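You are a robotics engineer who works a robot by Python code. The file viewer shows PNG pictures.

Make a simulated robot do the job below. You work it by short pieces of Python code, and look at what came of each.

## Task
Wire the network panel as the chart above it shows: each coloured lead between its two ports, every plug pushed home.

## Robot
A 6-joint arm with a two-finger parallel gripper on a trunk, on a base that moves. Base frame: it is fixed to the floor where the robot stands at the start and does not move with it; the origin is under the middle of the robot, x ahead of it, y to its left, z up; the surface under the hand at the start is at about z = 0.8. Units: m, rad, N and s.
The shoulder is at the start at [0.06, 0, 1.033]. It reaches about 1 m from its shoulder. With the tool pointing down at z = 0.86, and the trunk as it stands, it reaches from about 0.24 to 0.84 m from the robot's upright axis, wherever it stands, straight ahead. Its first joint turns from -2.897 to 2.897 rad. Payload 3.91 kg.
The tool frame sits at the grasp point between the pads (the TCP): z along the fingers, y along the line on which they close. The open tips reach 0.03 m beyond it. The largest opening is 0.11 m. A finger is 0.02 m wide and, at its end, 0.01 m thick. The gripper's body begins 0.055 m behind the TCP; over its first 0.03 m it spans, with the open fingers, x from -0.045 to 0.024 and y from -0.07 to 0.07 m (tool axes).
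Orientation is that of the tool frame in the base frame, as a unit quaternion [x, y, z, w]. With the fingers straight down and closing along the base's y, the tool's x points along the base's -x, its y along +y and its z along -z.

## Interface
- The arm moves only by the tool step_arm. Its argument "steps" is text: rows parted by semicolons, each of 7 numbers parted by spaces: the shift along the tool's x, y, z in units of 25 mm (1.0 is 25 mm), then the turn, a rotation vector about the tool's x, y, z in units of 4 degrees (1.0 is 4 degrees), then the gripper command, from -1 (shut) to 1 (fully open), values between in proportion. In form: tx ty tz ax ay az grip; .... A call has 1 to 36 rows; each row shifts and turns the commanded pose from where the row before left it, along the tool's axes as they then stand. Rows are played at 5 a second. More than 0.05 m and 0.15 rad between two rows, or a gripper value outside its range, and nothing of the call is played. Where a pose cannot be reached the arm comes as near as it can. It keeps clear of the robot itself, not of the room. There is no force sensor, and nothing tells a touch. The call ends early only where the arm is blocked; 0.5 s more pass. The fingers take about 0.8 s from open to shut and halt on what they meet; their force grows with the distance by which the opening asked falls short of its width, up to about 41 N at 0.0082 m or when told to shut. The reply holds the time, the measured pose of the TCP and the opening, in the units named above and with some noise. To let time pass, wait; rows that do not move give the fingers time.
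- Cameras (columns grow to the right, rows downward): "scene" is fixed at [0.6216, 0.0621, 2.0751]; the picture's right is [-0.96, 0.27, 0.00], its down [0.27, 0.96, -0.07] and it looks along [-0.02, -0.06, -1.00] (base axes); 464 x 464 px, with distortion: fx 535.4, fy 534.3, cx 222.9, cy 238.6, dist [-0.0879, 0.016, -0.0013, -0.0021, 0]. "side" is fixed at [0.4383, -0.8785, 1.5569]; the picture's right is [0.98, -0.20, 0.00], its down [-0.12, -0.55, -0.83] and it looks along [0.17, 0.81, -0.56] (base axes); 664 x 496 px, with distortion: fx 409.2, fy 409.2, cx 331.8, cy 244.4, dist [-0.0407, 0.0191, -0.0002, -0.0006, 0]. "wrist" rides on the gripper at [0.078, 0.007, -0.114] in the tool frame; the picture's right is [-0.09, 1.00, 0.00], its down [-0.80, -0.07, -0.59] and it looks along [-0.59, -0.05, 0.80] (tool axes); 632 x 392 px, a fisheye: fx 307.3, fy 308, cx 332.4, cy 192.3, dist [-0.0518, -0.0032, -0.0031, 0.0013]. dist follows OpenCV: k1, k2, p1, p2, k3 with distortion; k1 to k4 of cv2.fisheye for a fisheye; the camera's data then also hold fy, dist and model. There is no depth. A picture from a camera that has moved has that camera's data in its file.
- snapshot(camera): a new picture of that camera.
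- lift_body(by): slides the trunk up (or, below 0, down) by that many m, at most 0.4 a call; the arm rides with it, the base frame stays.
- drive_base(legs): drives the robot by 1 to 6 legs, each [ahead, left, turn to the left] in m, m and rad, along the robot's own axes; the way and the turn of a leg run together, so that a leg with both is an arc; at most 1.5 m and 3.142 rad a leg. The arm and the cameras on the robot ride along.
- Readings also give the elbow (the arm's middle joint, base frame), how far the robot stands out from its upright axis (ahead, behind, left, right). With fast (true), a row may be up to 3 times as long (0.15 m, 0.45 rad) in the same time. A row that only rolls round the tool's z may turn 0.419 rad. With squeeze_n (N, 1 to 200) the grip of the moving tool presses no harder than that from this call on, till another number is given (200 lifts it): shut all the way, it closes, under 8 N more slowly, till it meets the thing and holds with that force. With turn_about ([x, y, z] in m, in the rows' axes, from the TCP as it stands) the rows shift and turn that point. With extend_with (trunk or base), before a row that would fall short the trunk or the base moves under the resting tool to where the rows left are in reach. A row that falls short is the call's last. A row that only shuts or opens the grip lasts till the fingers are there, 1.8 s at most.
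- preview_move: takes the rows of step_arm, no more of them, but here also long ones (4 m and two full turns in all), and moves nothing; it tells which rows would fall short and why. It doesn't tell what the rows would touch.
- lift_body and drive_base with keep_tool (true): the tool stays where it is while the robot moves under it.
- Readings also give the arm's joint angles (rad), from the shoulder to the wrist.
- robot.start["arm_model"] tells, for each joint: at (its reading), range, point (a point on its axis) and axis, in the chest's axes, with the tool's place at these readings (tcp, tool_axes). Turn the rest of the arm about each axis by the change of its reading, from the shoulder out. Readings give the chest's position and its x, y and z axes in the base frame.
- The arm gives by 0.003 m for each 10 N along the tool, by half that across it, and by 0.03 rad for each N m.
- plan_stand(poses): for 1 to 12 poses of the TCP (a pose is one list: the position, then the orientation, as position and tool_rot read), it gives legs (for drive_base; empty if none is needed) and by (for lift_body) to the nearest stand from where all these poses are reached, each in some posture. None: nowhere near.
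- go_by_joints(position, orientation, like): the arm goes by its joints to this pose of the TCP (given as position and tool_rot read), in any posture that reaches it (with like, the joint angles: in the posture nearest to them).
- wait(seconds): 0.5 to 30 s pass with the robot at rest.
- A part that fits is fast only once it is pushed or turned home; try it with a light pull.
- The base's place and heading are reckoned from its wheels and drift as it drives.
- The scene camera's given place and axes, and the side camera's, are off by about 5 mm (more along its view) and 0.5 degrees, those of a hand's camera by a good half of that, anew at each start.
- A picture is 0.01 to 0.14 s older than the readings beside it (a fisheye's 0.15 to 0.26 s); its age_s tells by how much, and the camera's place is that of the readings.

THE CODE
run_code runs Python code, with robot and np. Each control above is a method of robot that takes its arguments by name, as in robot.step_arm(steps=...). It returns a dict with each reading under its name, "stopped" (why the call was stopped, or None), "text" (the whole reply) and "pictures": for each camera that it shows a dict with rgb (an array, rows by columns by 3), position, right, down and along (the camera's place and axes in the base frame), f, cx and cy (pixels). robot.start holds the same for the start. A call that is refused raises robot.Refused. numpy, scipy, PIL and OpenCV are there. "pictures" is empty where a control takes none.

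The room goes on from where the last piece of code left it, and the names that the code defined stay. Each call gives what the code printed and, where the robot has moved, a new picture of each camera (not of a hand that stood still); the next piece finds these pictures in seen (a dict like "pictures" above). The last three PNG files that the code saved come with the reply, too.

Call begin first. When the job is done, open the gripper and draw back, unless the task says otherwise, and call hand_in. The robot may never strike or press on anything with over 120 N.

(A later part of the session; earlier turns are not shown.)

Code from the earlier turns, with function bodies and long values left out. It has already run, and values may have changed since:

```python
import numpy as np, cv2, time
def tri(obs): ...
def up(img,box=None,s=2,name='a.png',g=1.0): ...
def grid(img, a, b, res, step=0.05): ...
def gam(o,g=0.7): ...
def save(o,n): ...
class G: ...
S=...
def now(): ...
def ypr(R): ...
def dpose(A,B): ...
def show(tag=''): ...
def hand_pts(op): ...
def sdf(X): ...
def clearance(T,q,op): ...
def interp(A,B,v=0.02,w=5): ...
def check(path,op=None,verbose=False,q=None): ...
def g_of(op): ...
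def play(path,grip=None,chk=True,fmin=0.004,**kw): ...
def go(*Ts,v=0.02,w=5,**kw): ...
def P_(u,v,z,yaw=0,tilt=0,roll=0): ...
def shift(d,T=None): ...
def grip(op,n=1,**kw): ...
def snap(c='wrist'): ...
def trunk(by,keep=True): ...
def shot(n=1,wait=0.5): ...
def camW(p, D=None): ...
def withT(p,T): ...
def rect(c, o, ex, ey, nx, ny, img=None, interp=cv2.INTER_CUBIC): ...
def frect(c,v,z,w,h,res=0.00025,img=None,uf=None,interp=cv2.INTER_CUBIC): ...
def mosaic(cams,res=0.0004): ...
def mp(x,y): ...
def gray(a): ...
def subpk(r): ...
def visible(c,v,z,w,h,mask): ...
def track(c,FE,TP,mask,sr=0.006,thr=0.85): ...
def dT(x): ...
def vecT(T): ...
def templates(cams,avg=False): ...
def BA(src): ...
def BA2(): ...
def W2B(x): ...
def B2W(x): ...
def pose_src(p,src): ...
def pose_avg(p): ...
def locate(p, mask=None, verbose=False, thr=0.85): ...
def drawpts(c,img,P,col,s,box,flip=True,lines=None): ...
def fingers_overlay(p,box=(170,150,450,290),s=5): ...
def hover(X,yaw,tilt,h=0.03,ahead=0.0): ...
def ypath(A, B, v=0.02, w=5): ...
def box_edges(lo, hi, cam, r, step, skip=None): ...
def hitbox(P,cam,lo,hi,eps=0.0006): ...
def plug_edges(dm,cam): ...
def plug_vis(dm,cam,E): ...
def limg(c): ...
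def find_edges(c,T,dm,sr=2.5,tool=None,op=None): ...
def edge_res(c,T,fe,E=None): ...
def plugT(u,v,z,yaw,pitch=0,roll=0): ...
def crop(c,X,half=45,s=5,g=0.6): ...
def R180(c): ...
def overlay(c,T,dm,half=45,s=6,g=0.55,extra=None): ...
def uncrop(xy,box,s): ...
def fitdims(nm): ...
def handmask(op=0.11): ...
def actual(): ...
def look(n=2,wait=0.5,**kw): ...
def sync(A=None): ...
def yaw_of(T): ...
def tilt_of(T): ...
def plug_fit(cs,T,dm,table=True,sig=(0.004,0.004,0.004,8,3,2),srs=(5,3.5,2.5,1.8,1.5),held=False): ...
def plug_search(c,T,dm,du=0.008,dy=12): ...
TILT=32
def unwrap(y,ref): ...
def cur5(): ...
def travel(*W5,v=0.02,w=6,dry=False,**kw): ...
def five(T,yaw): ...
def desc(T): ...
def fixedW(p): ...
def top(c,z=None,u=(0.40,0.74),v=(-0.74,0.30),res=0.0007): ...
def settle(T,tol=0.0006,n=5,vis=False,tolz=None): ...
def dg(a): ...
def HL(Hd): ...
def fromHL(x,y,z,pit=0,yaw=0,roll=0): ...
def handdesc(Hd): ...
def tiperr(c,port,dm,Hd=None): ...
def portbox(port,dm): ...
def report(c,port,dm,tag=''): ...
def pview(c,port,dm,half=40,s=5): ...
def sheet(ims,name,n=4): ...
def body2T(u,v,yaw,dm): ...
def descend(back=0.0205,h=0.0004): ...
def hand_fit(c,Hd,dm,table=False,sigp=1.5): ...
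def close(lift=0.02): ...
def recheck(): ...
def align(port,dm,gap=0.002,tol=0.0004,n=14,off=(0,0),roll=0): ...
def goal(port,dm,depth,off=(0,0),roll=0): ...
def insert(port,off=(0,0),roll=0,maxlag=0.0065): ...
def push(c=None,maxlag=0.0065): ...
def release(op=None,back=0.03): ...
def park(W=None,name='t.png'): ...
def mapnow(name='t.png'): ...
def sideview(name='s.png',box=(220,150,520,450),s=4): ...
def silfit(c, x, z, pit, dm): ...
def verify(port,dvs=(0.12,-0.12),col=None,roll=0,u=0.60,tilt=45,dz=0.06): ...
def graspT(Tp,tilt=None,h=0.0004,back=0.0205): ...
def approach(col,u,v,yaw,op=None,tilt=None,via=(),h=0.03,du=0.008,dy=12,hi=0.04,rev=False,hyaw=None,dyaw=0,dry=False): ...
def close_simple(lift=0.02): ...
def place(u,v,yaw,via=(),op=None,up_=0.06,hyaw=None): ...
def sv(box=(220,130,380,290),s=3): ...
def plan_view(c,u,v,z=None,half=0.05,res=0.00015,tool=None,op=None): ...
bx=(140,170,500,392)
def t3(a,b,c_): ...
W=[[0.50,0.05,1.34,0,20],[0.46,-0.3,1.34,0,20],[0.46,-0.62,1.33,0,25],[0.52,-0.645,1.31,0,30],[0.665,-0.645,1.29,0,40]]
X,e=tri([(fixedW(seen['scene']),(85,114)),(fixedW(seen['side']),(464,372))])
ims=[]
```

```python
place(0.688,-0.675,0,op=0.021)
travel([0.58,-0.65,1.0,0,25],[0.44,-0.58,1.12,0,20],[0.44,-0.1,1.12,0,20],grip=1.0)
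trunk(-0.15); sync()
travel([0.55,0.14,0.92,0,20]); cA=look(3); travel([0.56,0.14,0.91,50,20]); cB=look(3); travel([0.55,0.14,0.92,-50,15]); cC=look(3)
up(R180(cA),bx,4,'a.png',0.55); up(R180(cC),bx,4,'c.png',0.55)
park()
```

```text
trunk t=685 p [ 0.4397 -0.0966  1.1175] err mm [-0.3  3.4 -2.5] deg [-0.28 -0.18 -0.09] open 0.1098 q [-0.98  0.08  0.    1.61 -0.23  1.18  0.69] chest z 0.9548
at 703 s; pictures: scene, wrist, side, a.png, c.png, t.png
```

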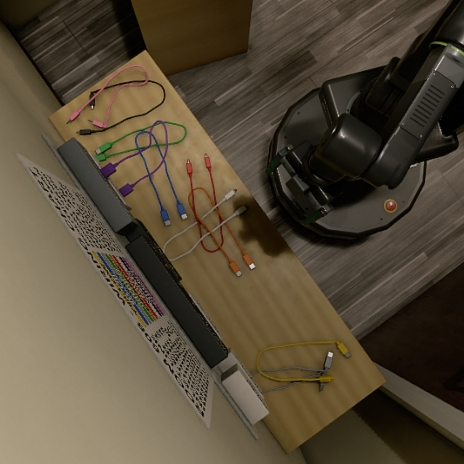

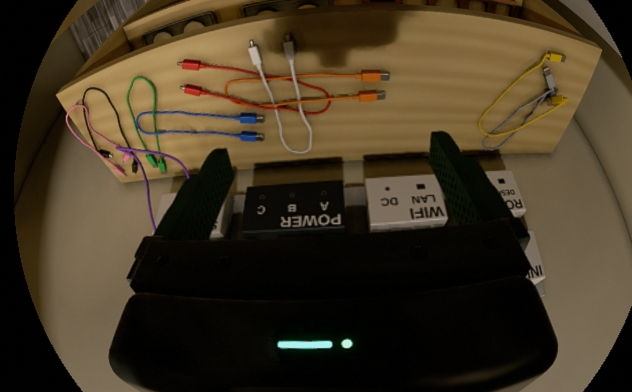

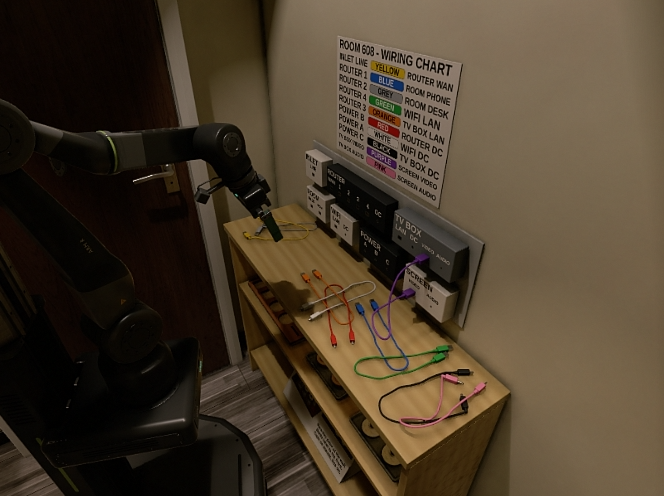

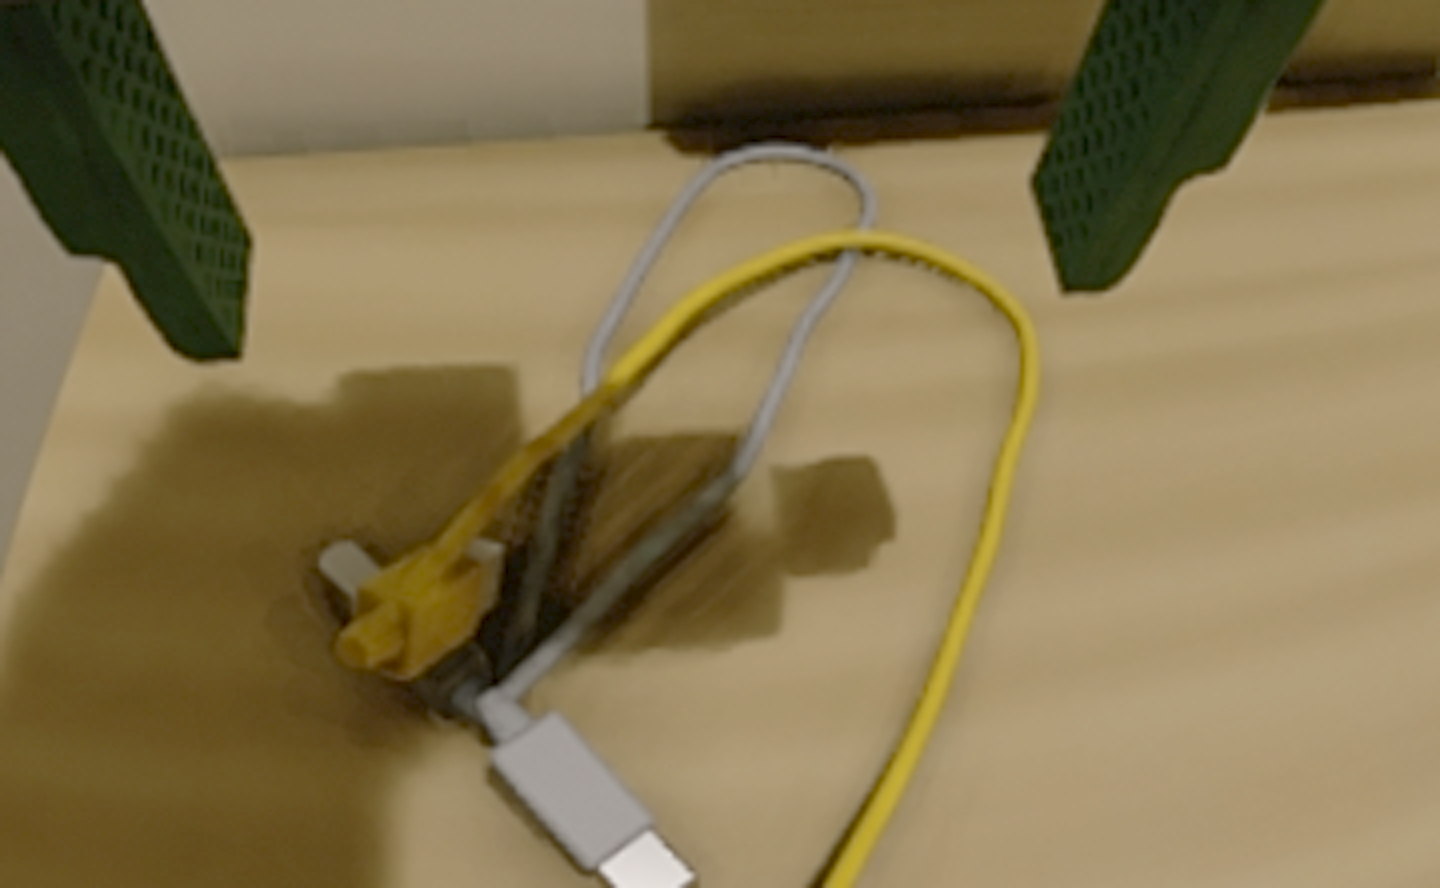

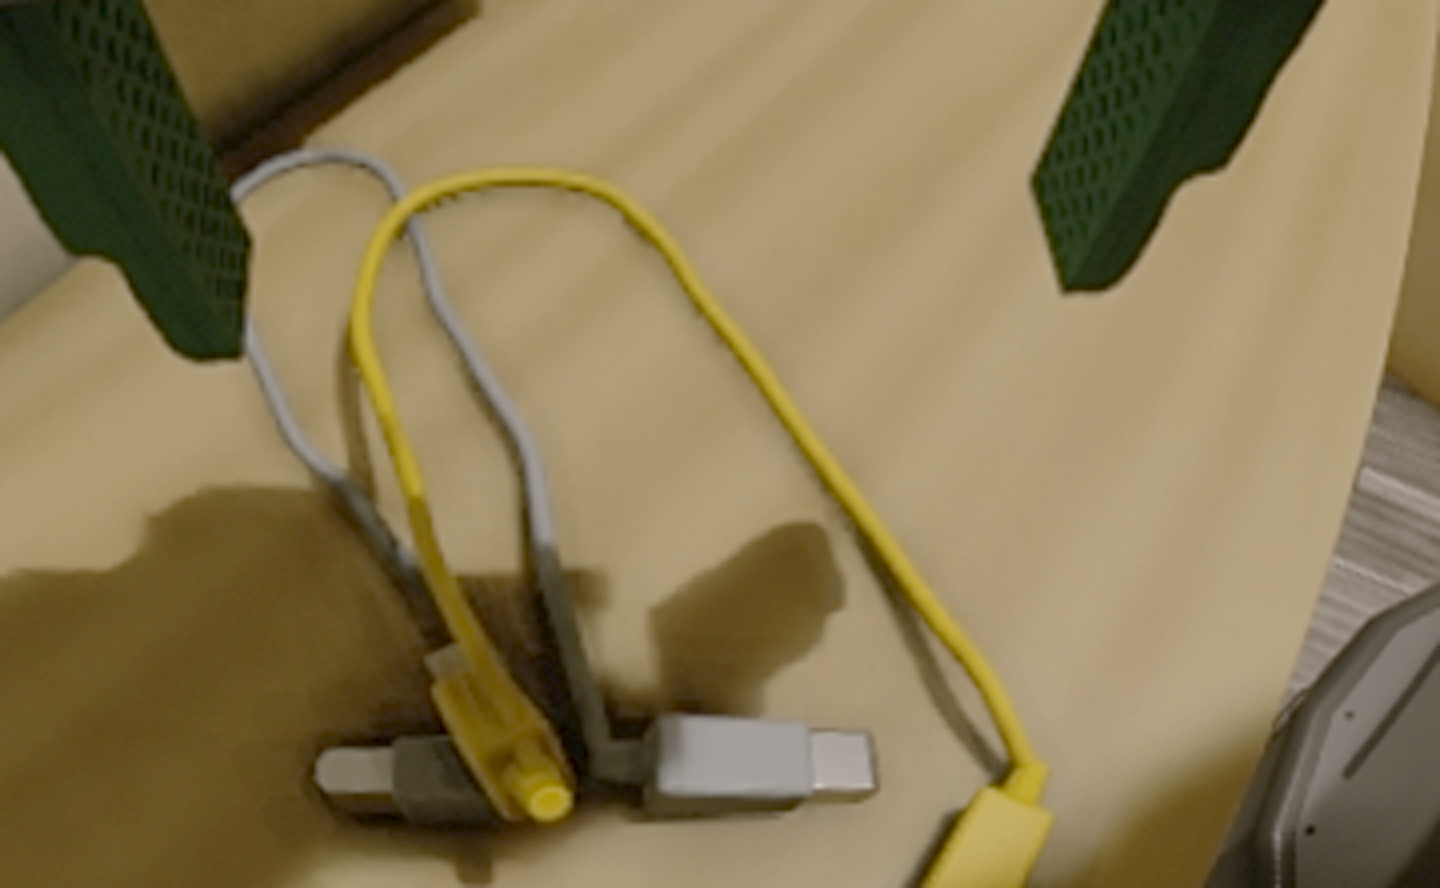

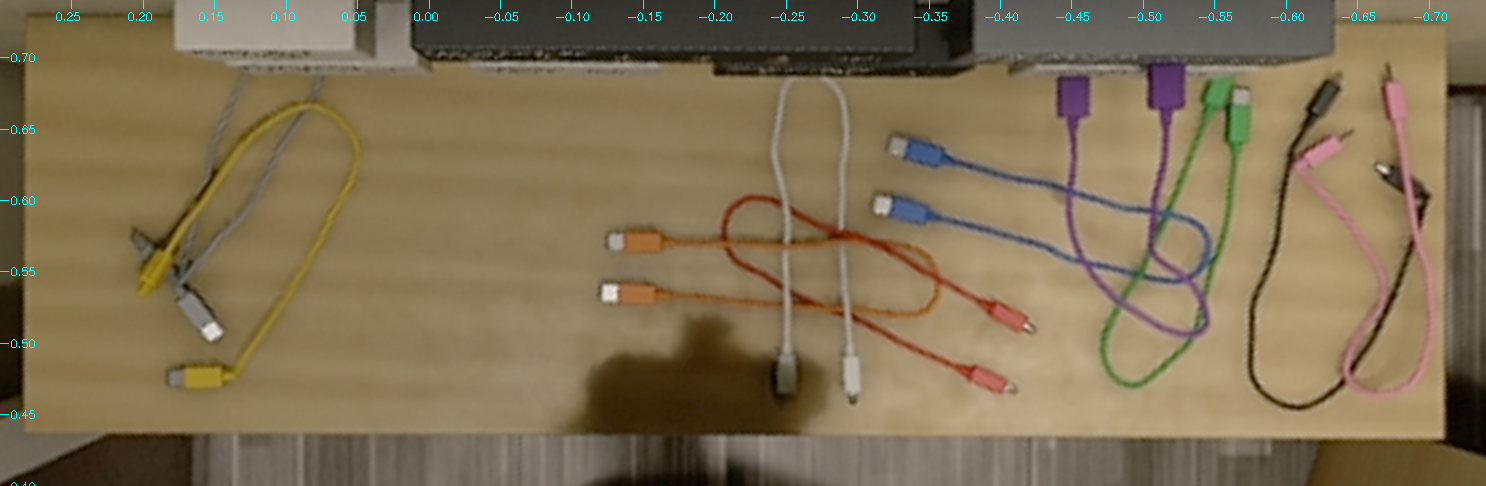

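```python
approach('red',0.518,-0.4065,-117,op=0.024,via=[[0.46,-0.33,0.98,-70,25]])
descend(); close(); sheet(S.ims,'a.png',5)
```

```text
found [ 0.5126 -0.4163  0.8067] ypr [-118.6   -3.2   -0.7] q 46
low [ 0.5125 -0.4168  0.8067] ypr [-118.3   -2.8   -0.5] q 95
at grasp, err mm [0.19 0.43 1.17]
pre [ 0.513  -0.4166  0.8067] ypr [-118.4   -2.2   -0.9] q 54
open  [ 0.0285  0.0001 -0.0267] ypr [-0.3 -2.3 -0.9]
shut  [ 0.0287  0.0001 -0.027 ] ypr [ 0.  -1.7  0. ] q 35 opening 0.0107
lift  [ 0.0287  0.0001 -0.0268] ypr [-0.  -1.2  0. ] q 42 opening 0.0107
at 718 s; pictures: scene, wrist, side
```

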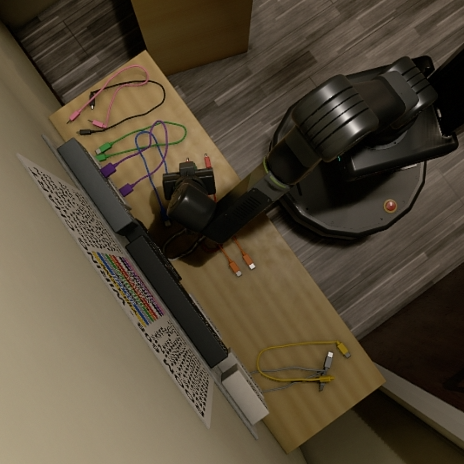

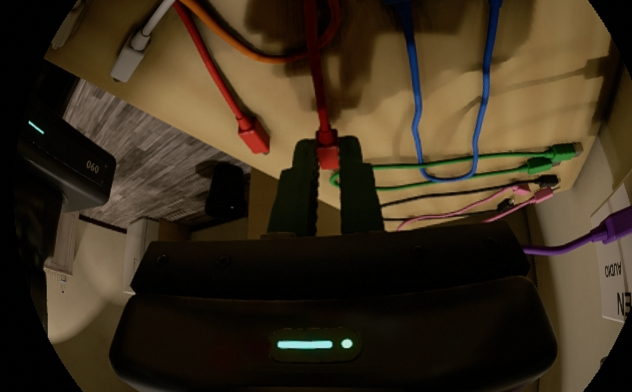

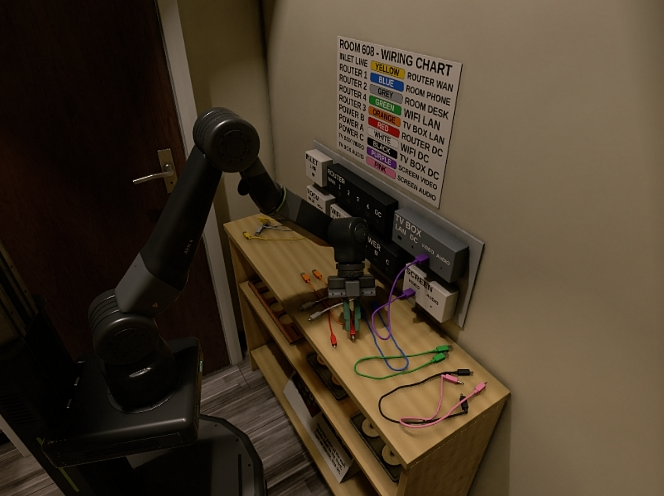

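```python
S.hand=fromHL(0.0287,0.0001,-0.0269,-1.7)
travel([0.545,-0.37,0.89,-95,TILT],[0.57,-0.32,0.915,-50,TILT],v=0.01,w=5)
trunk(-0.08); sync()
travel([0.60,-0.28,0.925,0,TILT],v=0.01,w=5); show(); c,H=recheck()
ok=insert('PB')
sheet(S.ims,'a.png',3); sideview(box=(260,200,460,400))
```

```text
trunk t=724 p [ 0.5711 -0.3178  0.9137] err mm [ 1.1  2.2 -1.3] deg [-0.18  0.27 -0.51] open 0.0107 q [-0.49  0.44  0.    1.67 -0.66  0.83  1.43] chest z 0.8756 
 t=726 p [ 0.6003 -0.2795  0.925 ] err mm [0.3 0.5 0. ] deg [-0.27 -0.15  0.03] open 0.0107 q [-0.42  0.4   0.    1.61 -0.08  0.58  0.12] chest z 0.8756 
held  [ 0.0286  0.     -0.0266] ypr [-0.  -0.6  0. ] q 30 opening 0.0107
aligned after 1 err mm [-0.05 -0.16  0.11] ypr [-0.06 -0.21 -0.08] n 11 rms 0.11
 tip depth,dv,dz mm [-2.05 -0.16  0.11] ypr [-0.1 -0.2 -0.1] cmd-act [0. 0. 0.] open 0.0106 n 11
 tip depth,dv,dz mm [0.22 0.11 0.48] ypr [ 0.2 -0.4 -0. ] cmd-act [ 1.18 -0.08 -0.52] open 0.0106 n 12
 tip depth,dv,dz mm [1.79 0.14 0.45] ypr [ 0.1 -0.4  0. ] cmd-act [ 1.62 -0.13 -0.48] open 0.0106 n 12
 tip depth,dv,dz mm [2.75 0.14 0.45] ypr [ 0.1 -0.6 -0. ] cmd-act [ 2.59 -0.17 -0.58] open 0.0106 n 12
 tip depth,dv,dz mm [3.71 0.08 0.46] ypr [ 0.2 -0.8  0.1] cmd-act [ 4.03  0.03 -0.73] open 0.0106 n 12
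 tip depth,dv,dz mm [7.67 0.12 0.5 ] ypr [ 0.1 -0.8  0.1] cmd-act [ 2.57 -0.11 -0.55] open 0.0106 n 12
 tip depth,dv,dz mm [7.74 0.14 0.47] ypr [-0.1 -1.3 -0.1] cmd-act [ 4.77 -0.3  -0.68] open 0.0106 n 12
 tip depth,dv,dz mm [7.8  0.15 0.46] ypr [-0.1 -1.4 -0.1] cmd-act [ 6.68 -0.18 -0.56] open 0.0106 n 12
NOT SEATED depth 7.80 of 9.5
at 738 s; pictures: scene, wrist, side, a.png, s.png
```

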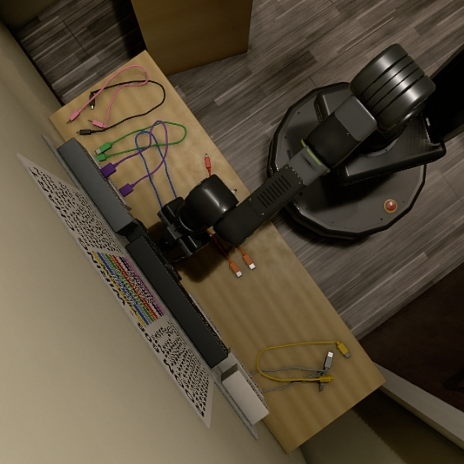

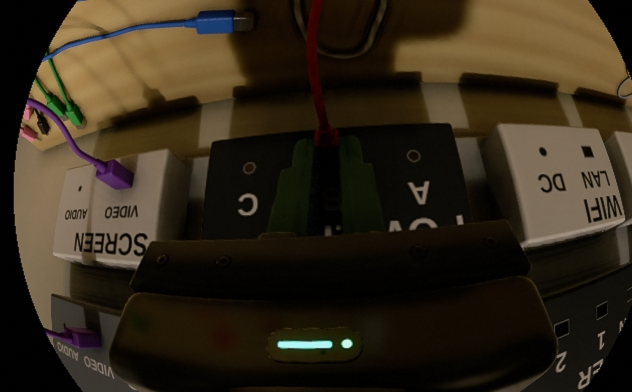

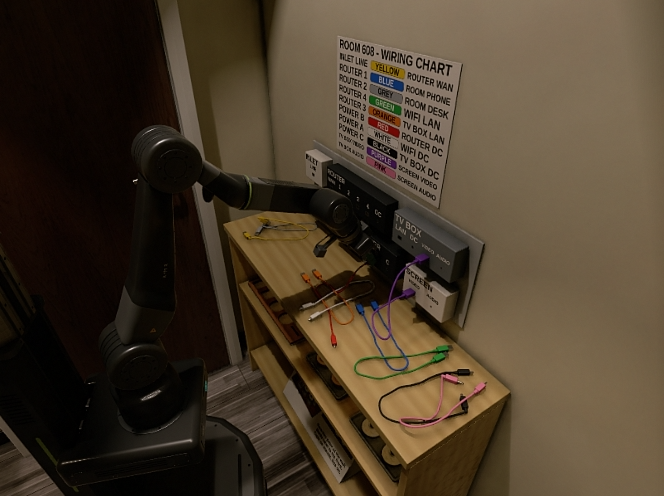

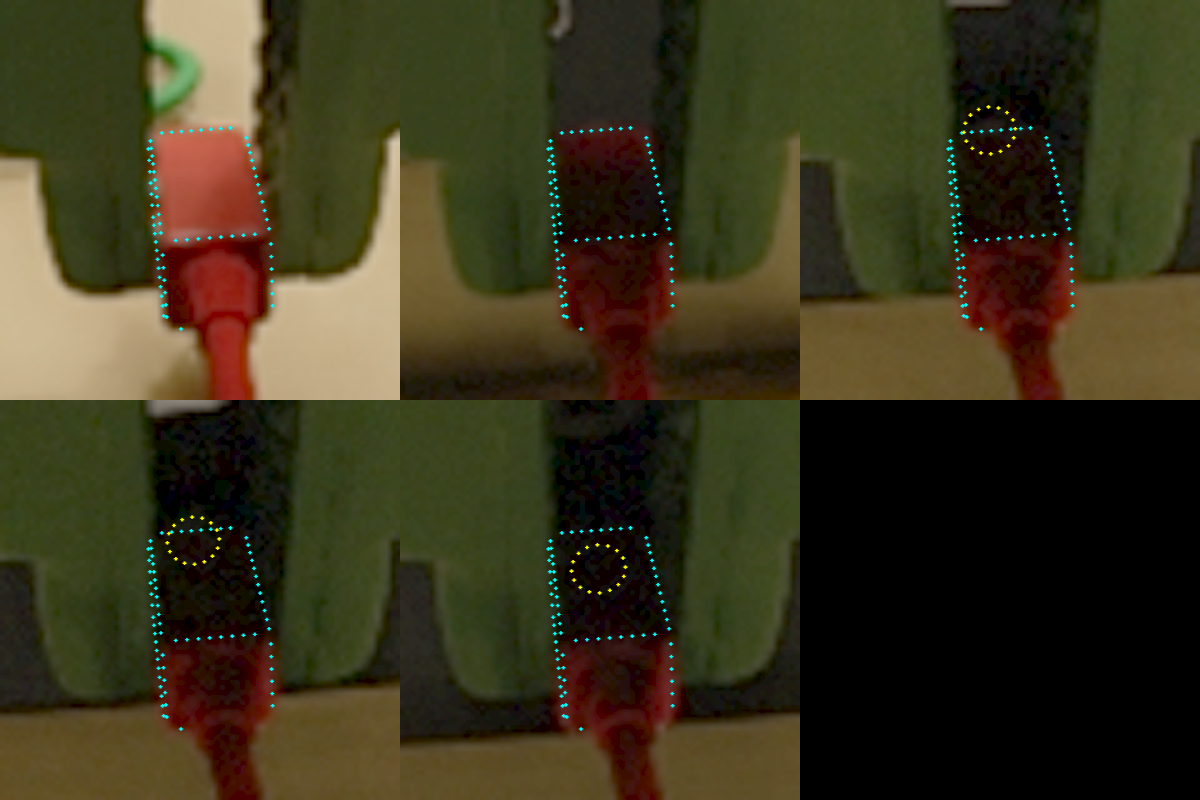

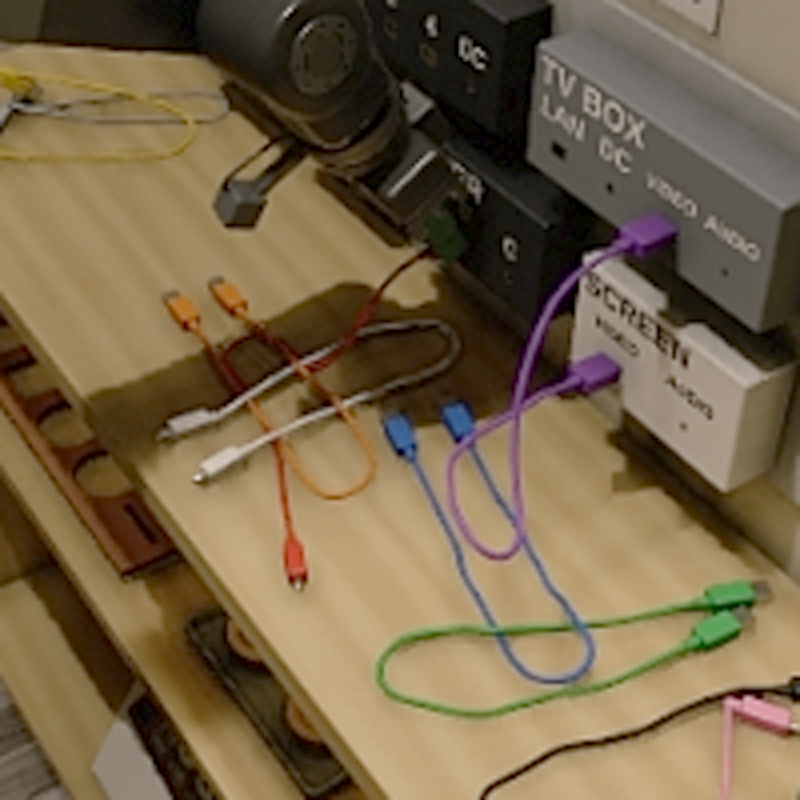

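```python
print(release())
sheet(verify('PB',dvs=(0.11,-0.07)),'a.png')
travel([0.53,-0.25,0.93,0,15]); cA=look(3); up(R180(cA),(100,150,540,392),4,'b.png',0.55)
park()
```

```text
pull tip depth,dv,dz mm [7.69 0.14 0.55] ypr [ 0.  -0.4 -0. ] cmd-act [-0.74  0.09  0.55] open 0.0106 n 12
push tip depth,dv,dz mm [7.76 0.14 0.5 ] ypr [-0.1 -1.1 -0.1] cmd-act [ 4.13 -0.08 -0.39] open 0.0106 n 12
True
PB offset from flush mm [ 0.02  0.09 -0.94] [0.1  0.51 1.59] q 59 [17, 13]
at 757 s; pictures: scene, wrist, side, a.png, b.png, t.png
```

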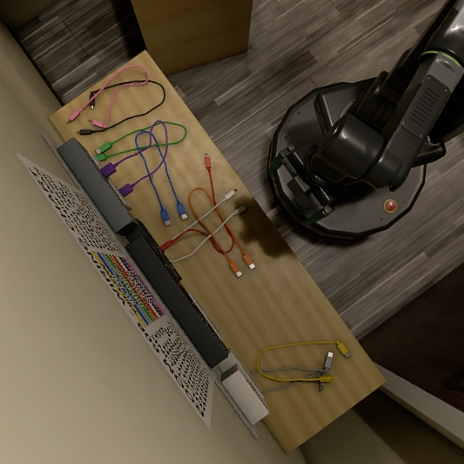

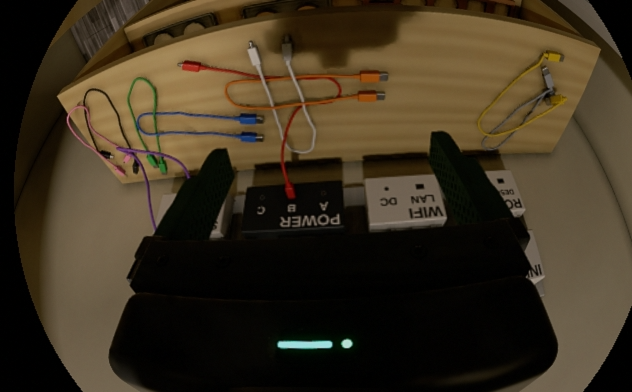

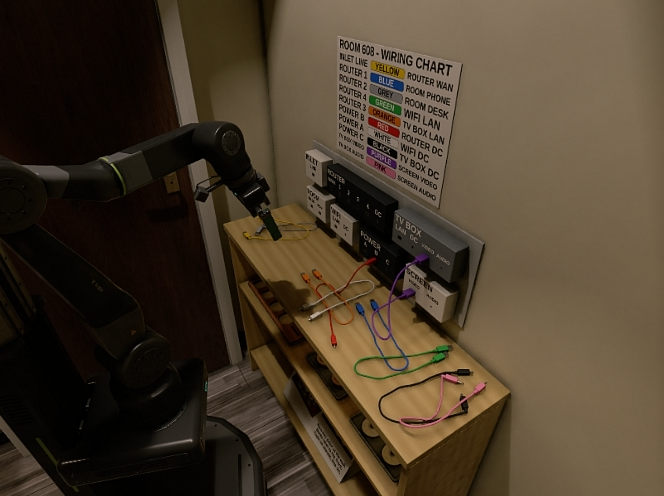

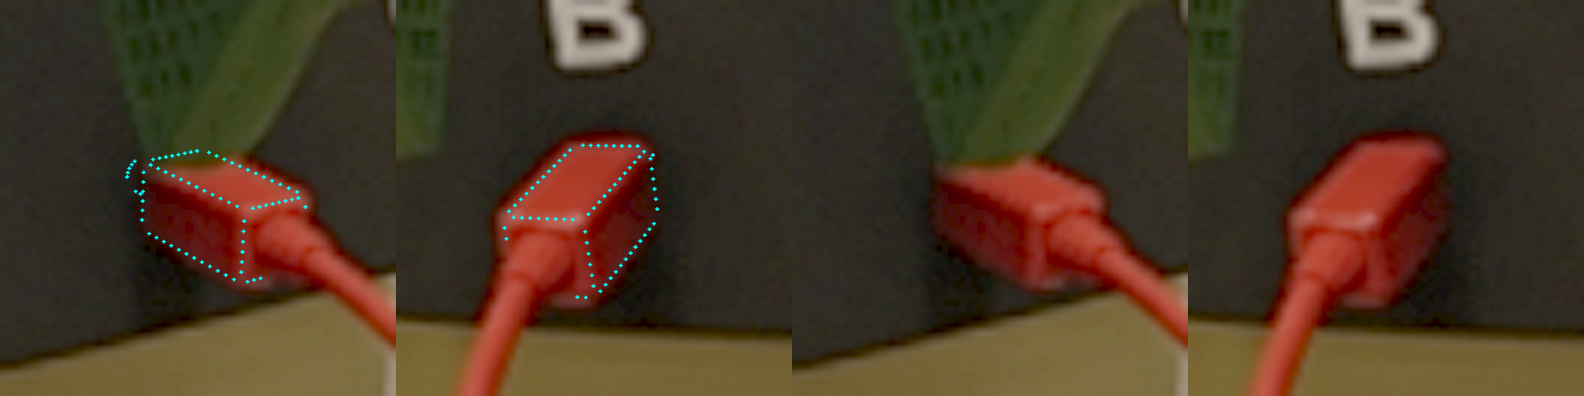

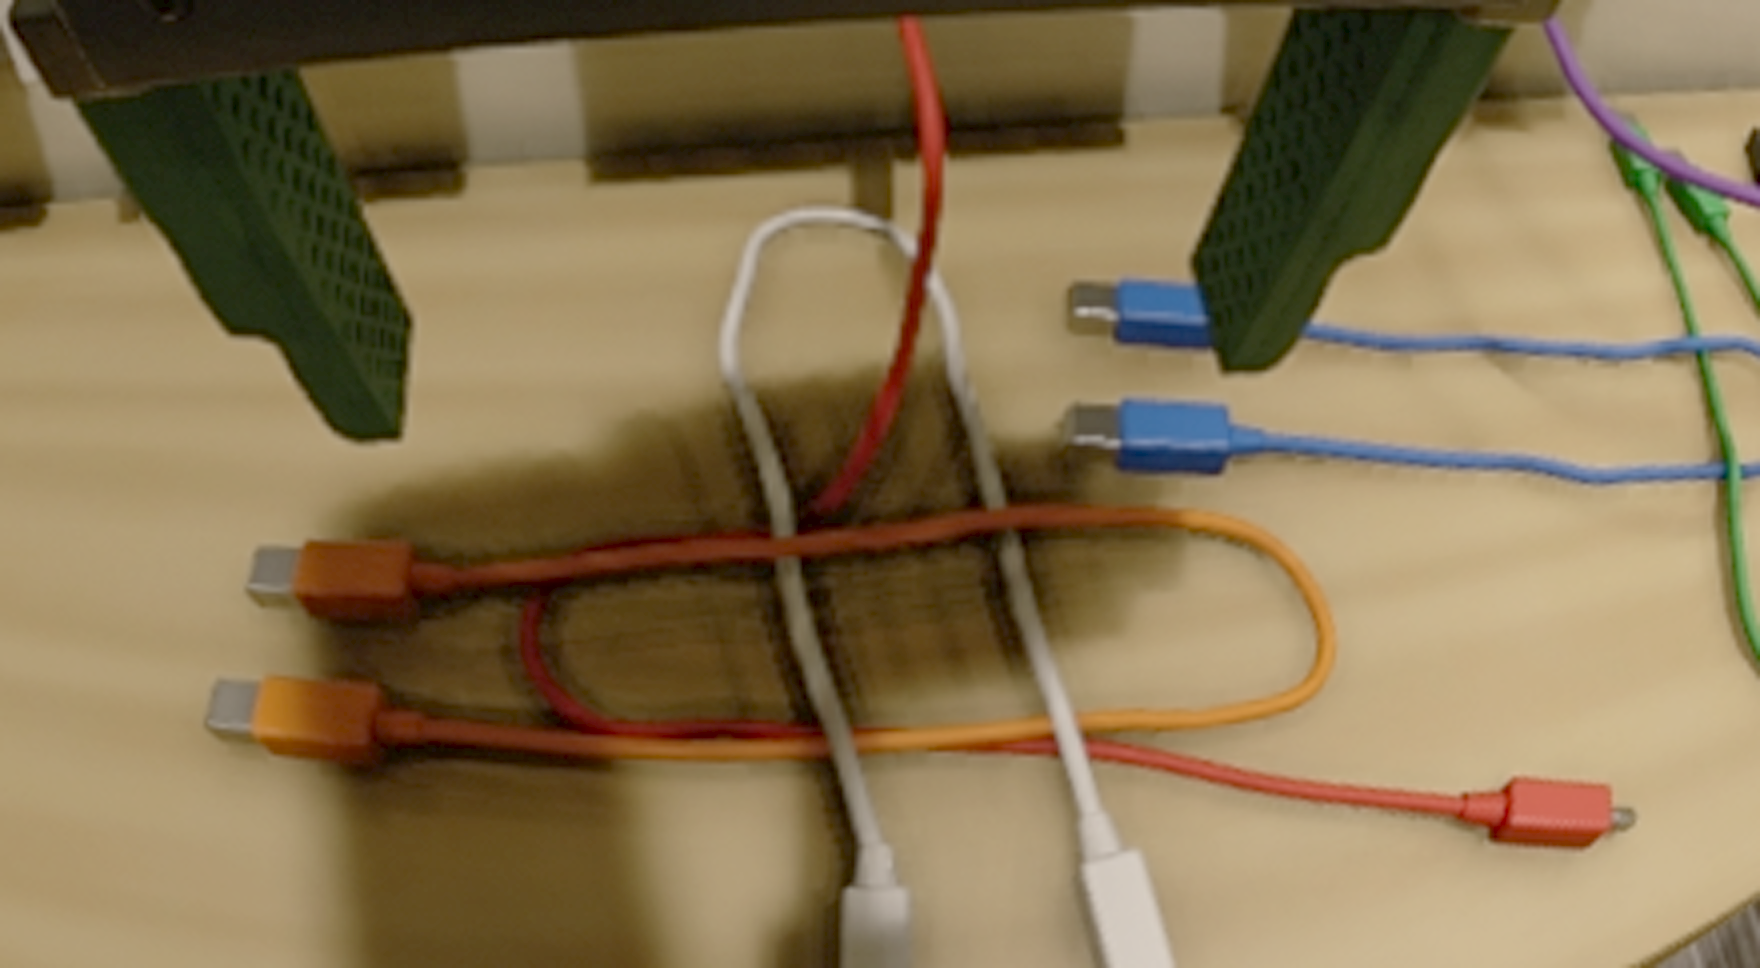

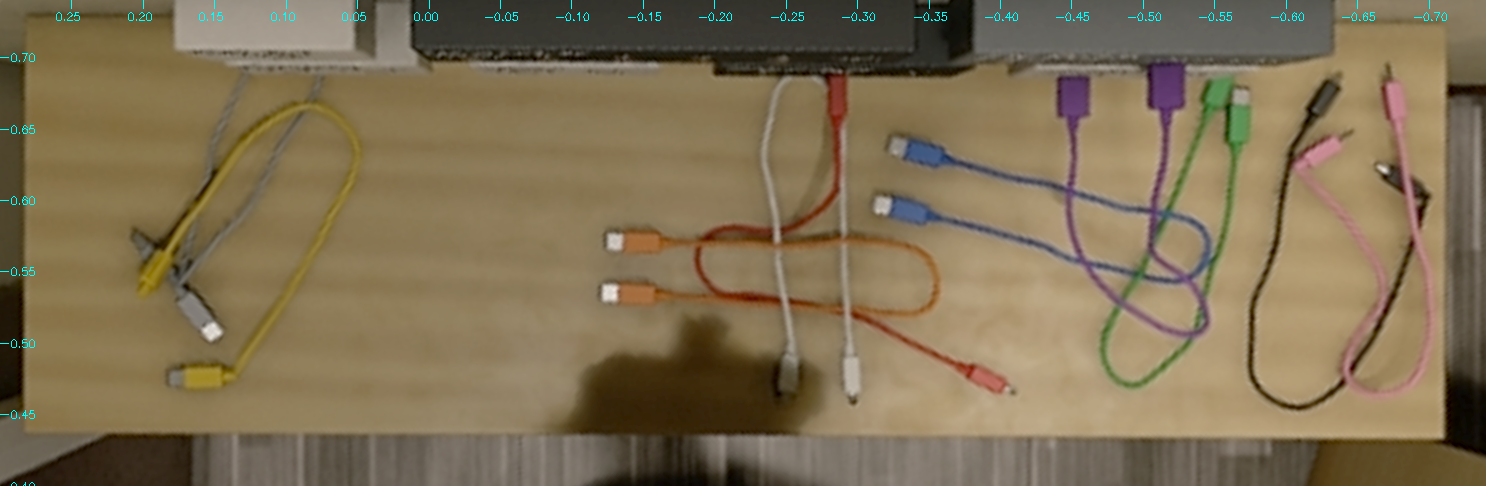

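```python
trunk(0.12); sync()
approach('orange',0.571,-0.149,90,op=0.027,tilt=12,via=[[0.52,-0.15,0.99,60,15]])
descend(back=0.022); close_simple(0.03); sheet(S.ims,'a.png',4)
ims=[]; bb=(270,220,400,370)
travel([0.55,-0.19,0.94,75,12],[0.53,-0.27,1.0,45,15],v=0.008,w=4); ims.append(sv(bb,4))
travel([0.52,-0.34,1.06,20,20],v=0.008,w=4); ims.append(sv(bb,4))
travel([0.52,-0.38,1.12,0,25],v=0.008,w=4); ims.append(sv(bb,4))
sheet(ims,'b.png',3)
```

```text
trunk t=759 p [ 0.4    -0.1992  1.0808] err mm [0.  0.8 0.8] deg [ 0.02  0.23 -0.04] open 0.11 q [-0.75 -0.02  0.    1.91 -0.16  0.94  0.48] chest z 0.9937 
found [ 0.57   -0.1378  0.8065] ypr [88.7  0.  -2. ] q 38
low [ 0.5701 -0.138   0.8067] ypr [88.3  0.1 -3.5] q 79
at grasp, err mm [-0.47 -0.11  0.32]
pre [ 0.5699 -0.1377  0.8068] ypr [87.8  0.1 -4.2] q 35
opening 0.0139
opening 0.0135
at 785 s; pictures: scene, wrist, side, a.png, b.png
```

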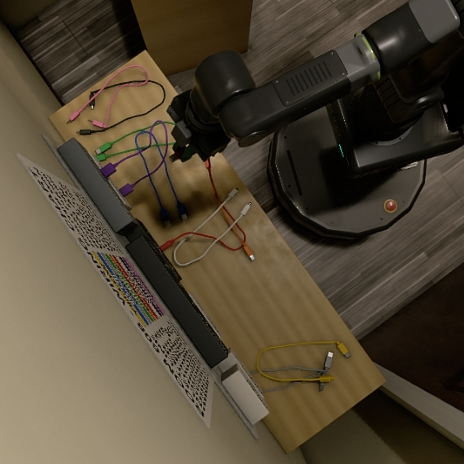

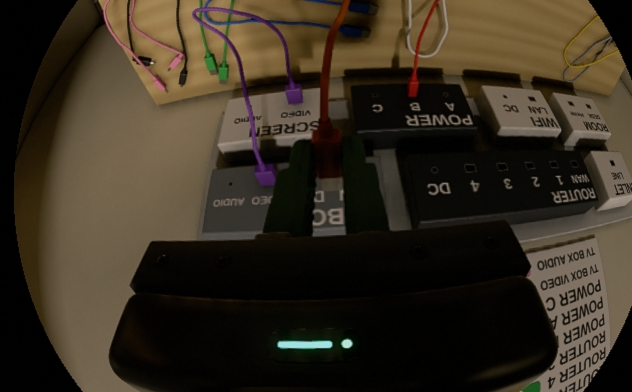

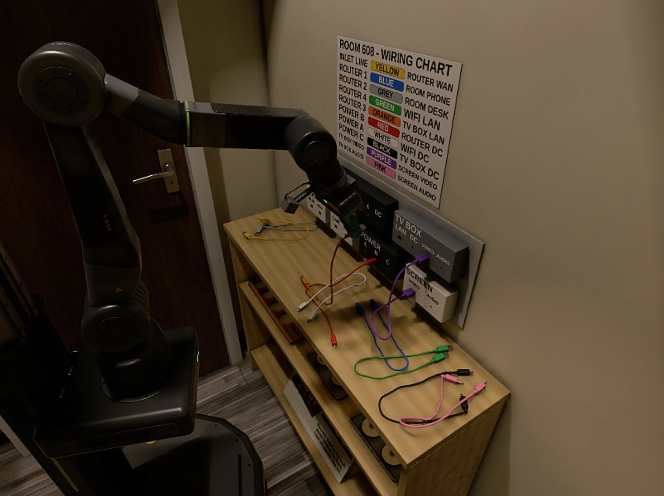

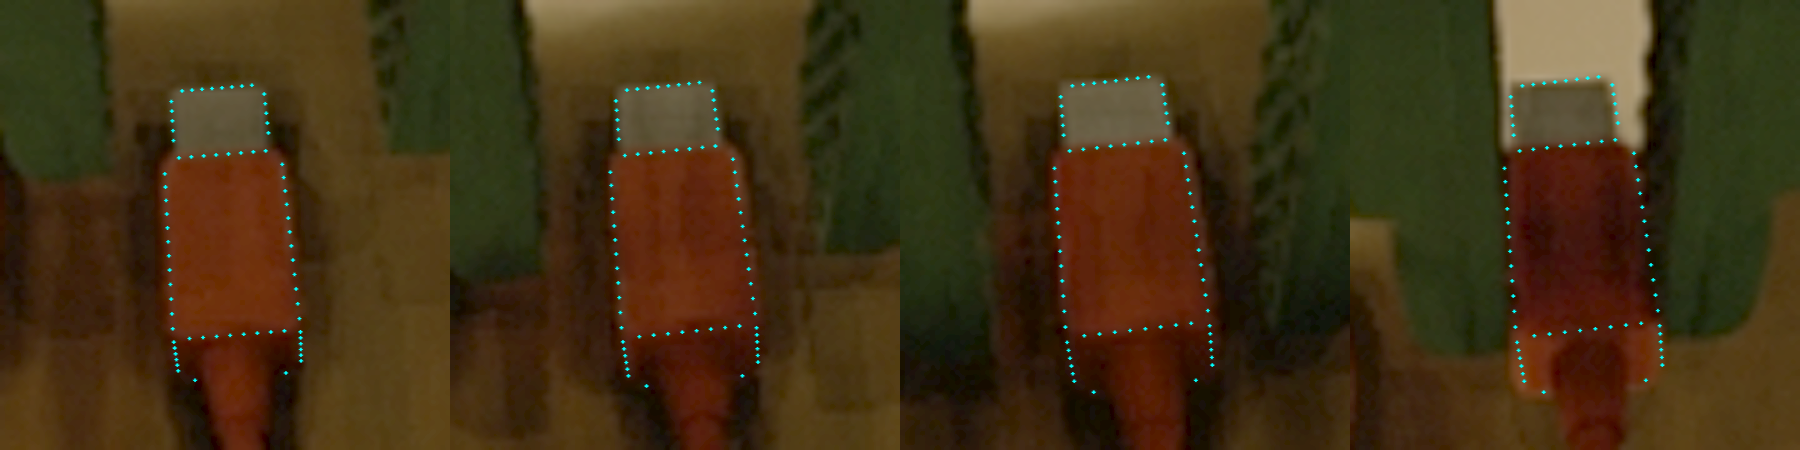

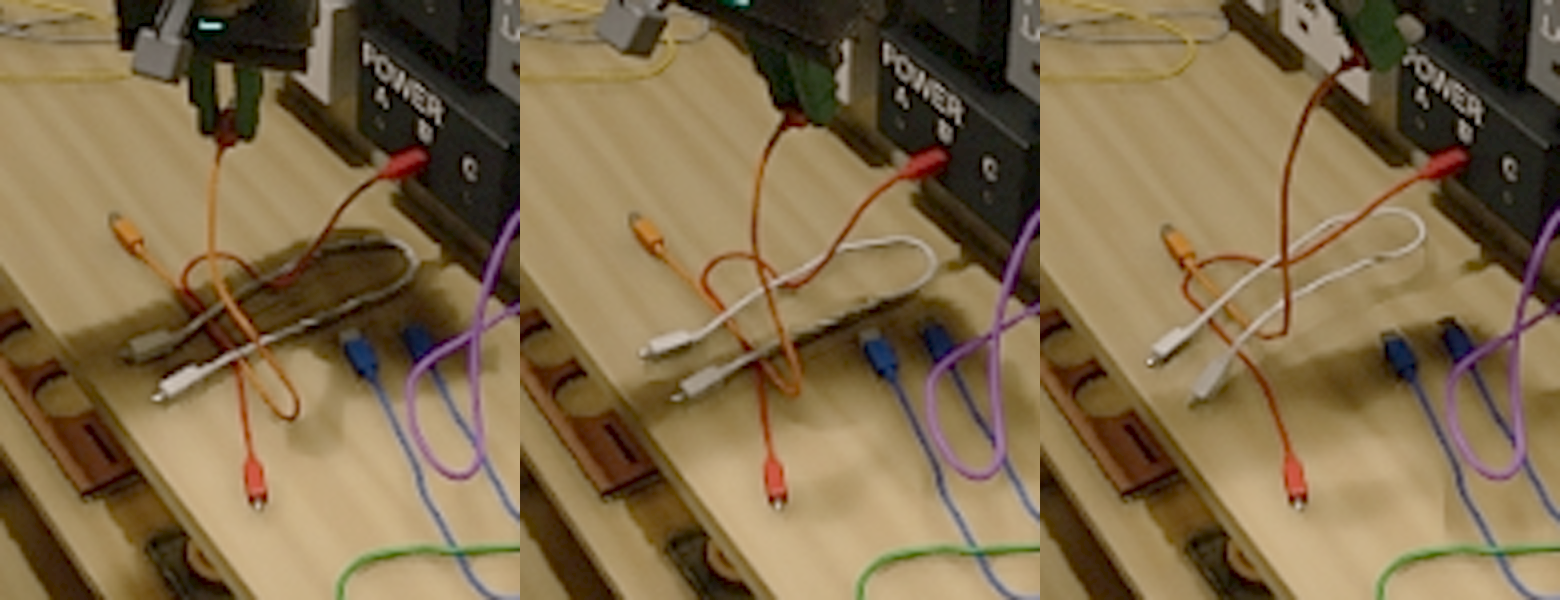

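```python
ims=[]
for w_ in ([0.48,-0.47,1.07,-10,20],[0.46,-0.54,1.06,-20,20],[0.455,-0.59,1.07,-20,20],[0.455,-0.63,1.10,-20,20]):
    travel(w_,v=0.008,w=4); robot.wait(seconds=0.5); ims.append(sv((270,220,400,370),3))
sheet(ims,'b.png',4)
```

```text
at 799 s; pictures: scene, wrist, side, b.png
```

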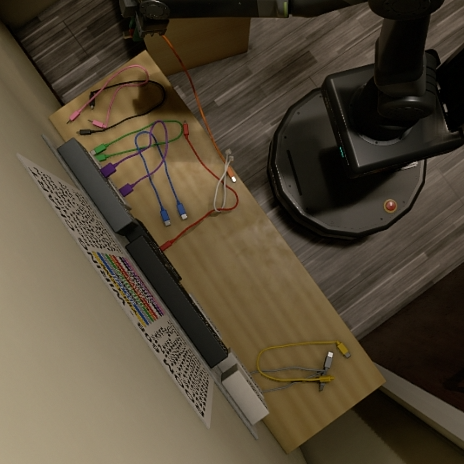

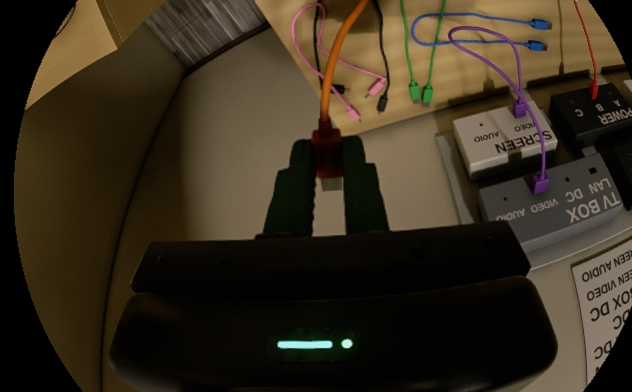

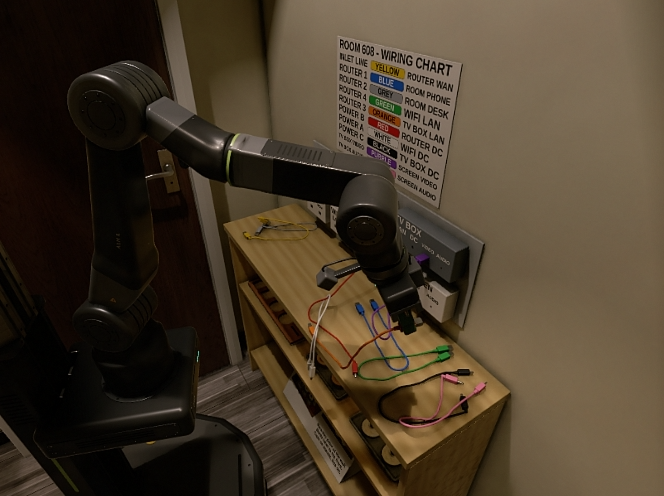

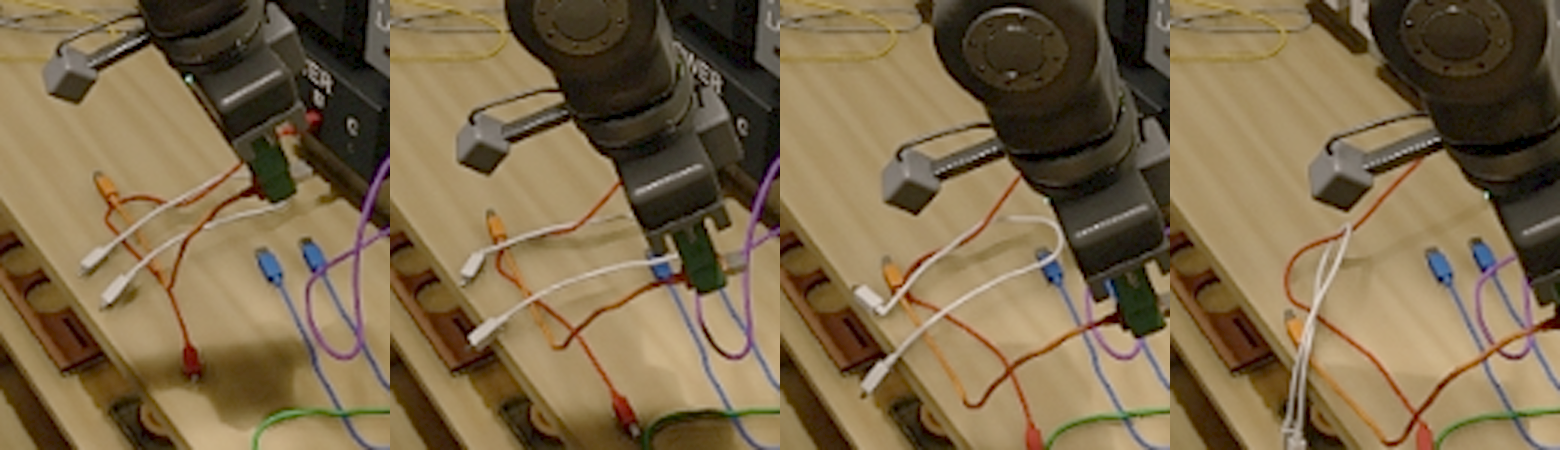

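```python
sd_=fixedW(dict(snap('side'))); sd_['rgb']=np.mean([snap('side')['rgb'] for i in range(4)],0).astype(np.uint8)
sn_=fixedW(dict(snap('scene'))); sn_['rgb']=np.mean([snap('scene')['rgb'] for i in range(4)],0).astype(np.uint8)
up(sd_['rgb'],(285,260,395,390),9,'a.png',0.6); up(sn_['rgb'],(150,110,270,260),8,'b.png',0.6)
```

```text
at 799 s; pictures: a.png, b.png
```

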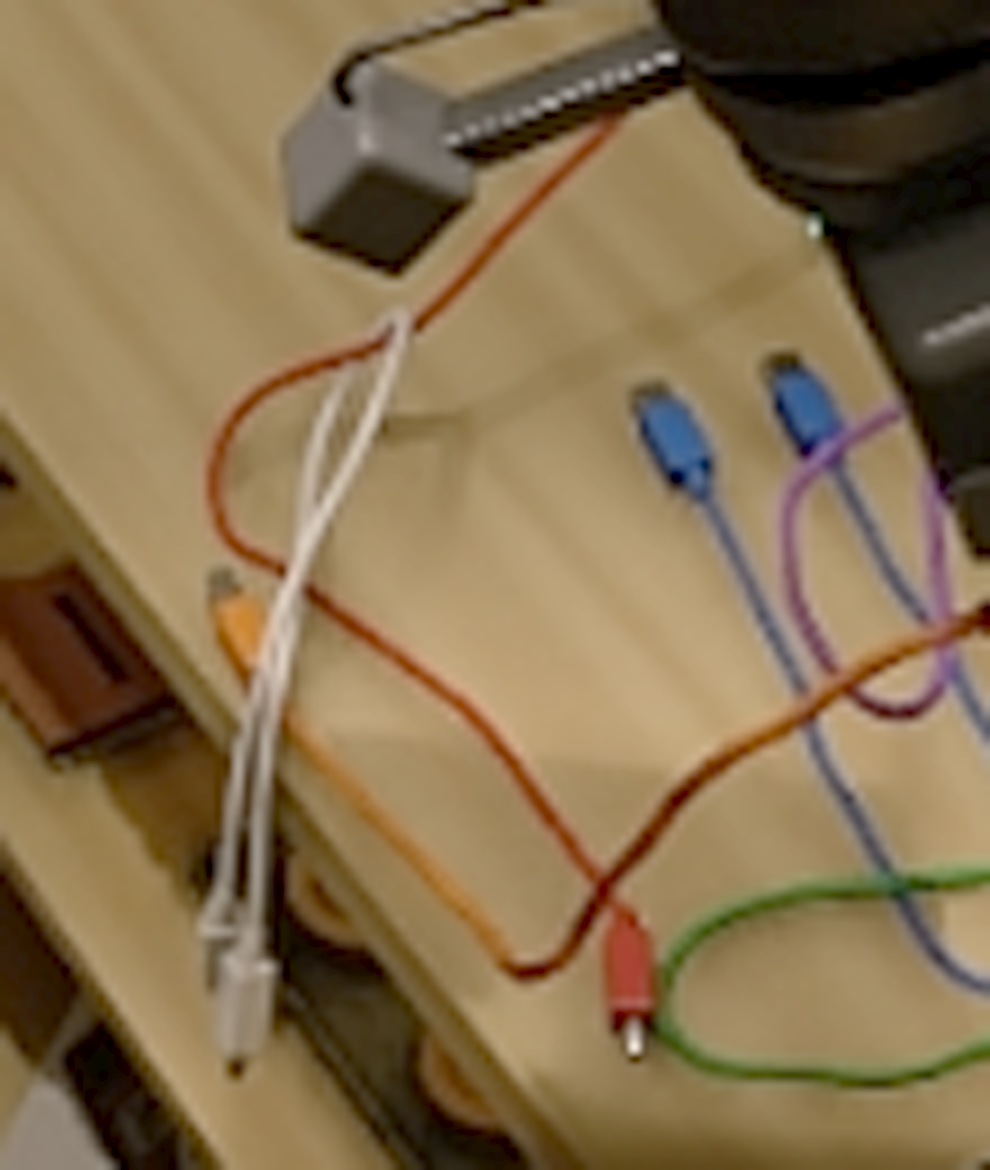

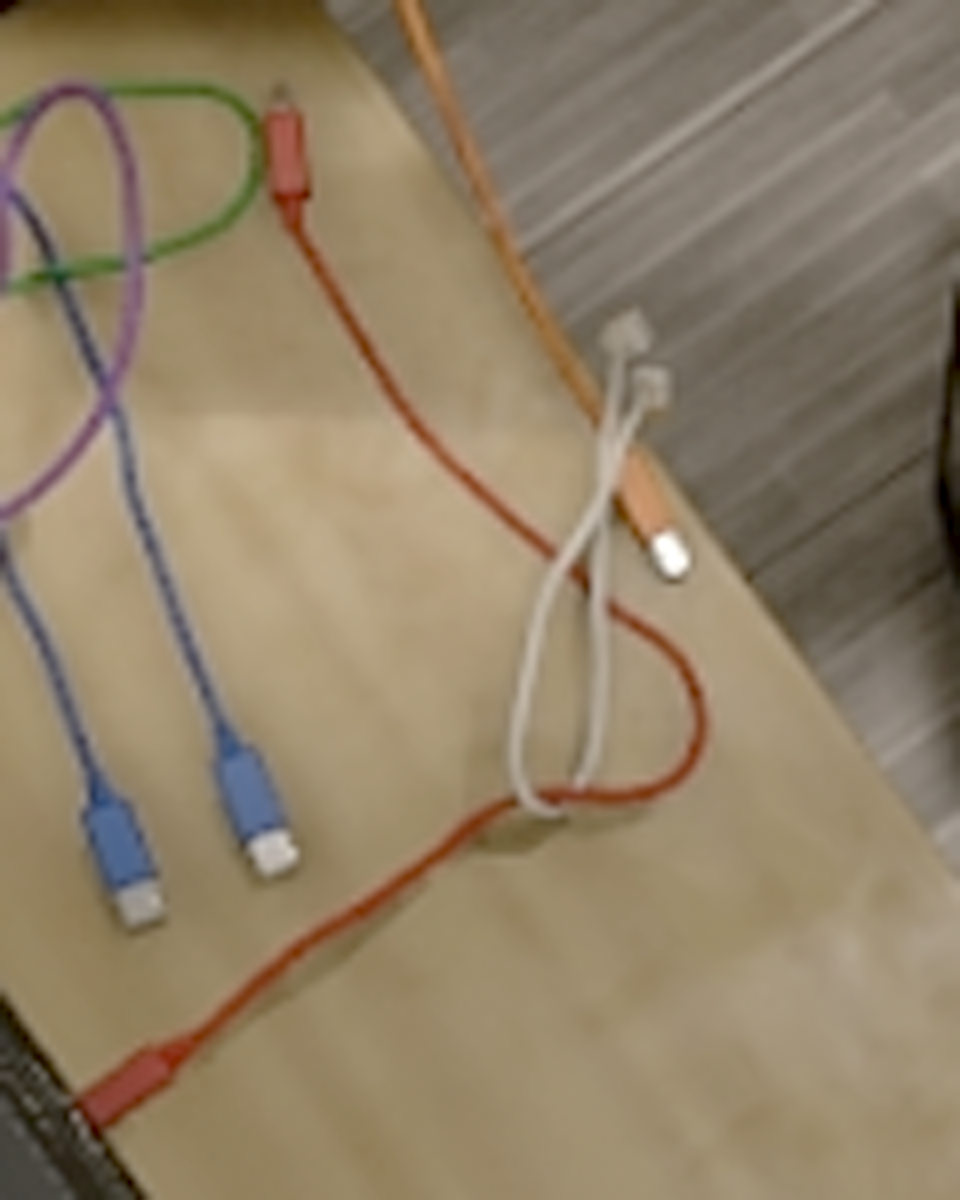

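```python
def sv2(box=(285,260,395,390),s=4): return up(np.mean([snap('side')['rgb'] for i in range(2)],0).astype(np.uint8),box,s,None,0.6)
ims=[]
travel([0.47,-0.57,1.14,-15,20],[0.50,-0.48,1.185,-5,25],v=0.006,w=3); ims.append(sv2())
travel([0.54,-0.38,1.21,0,28],v=0.006,w=3); ims.append(sv2())
travel([0.56,-0.36,1.23,0,30],v=0.004,w=3); ims.append(sv2())
sheet(ims,'b.png',4)
```

```text
at 813 s; pictures: scene, wrist, side, b.png
```

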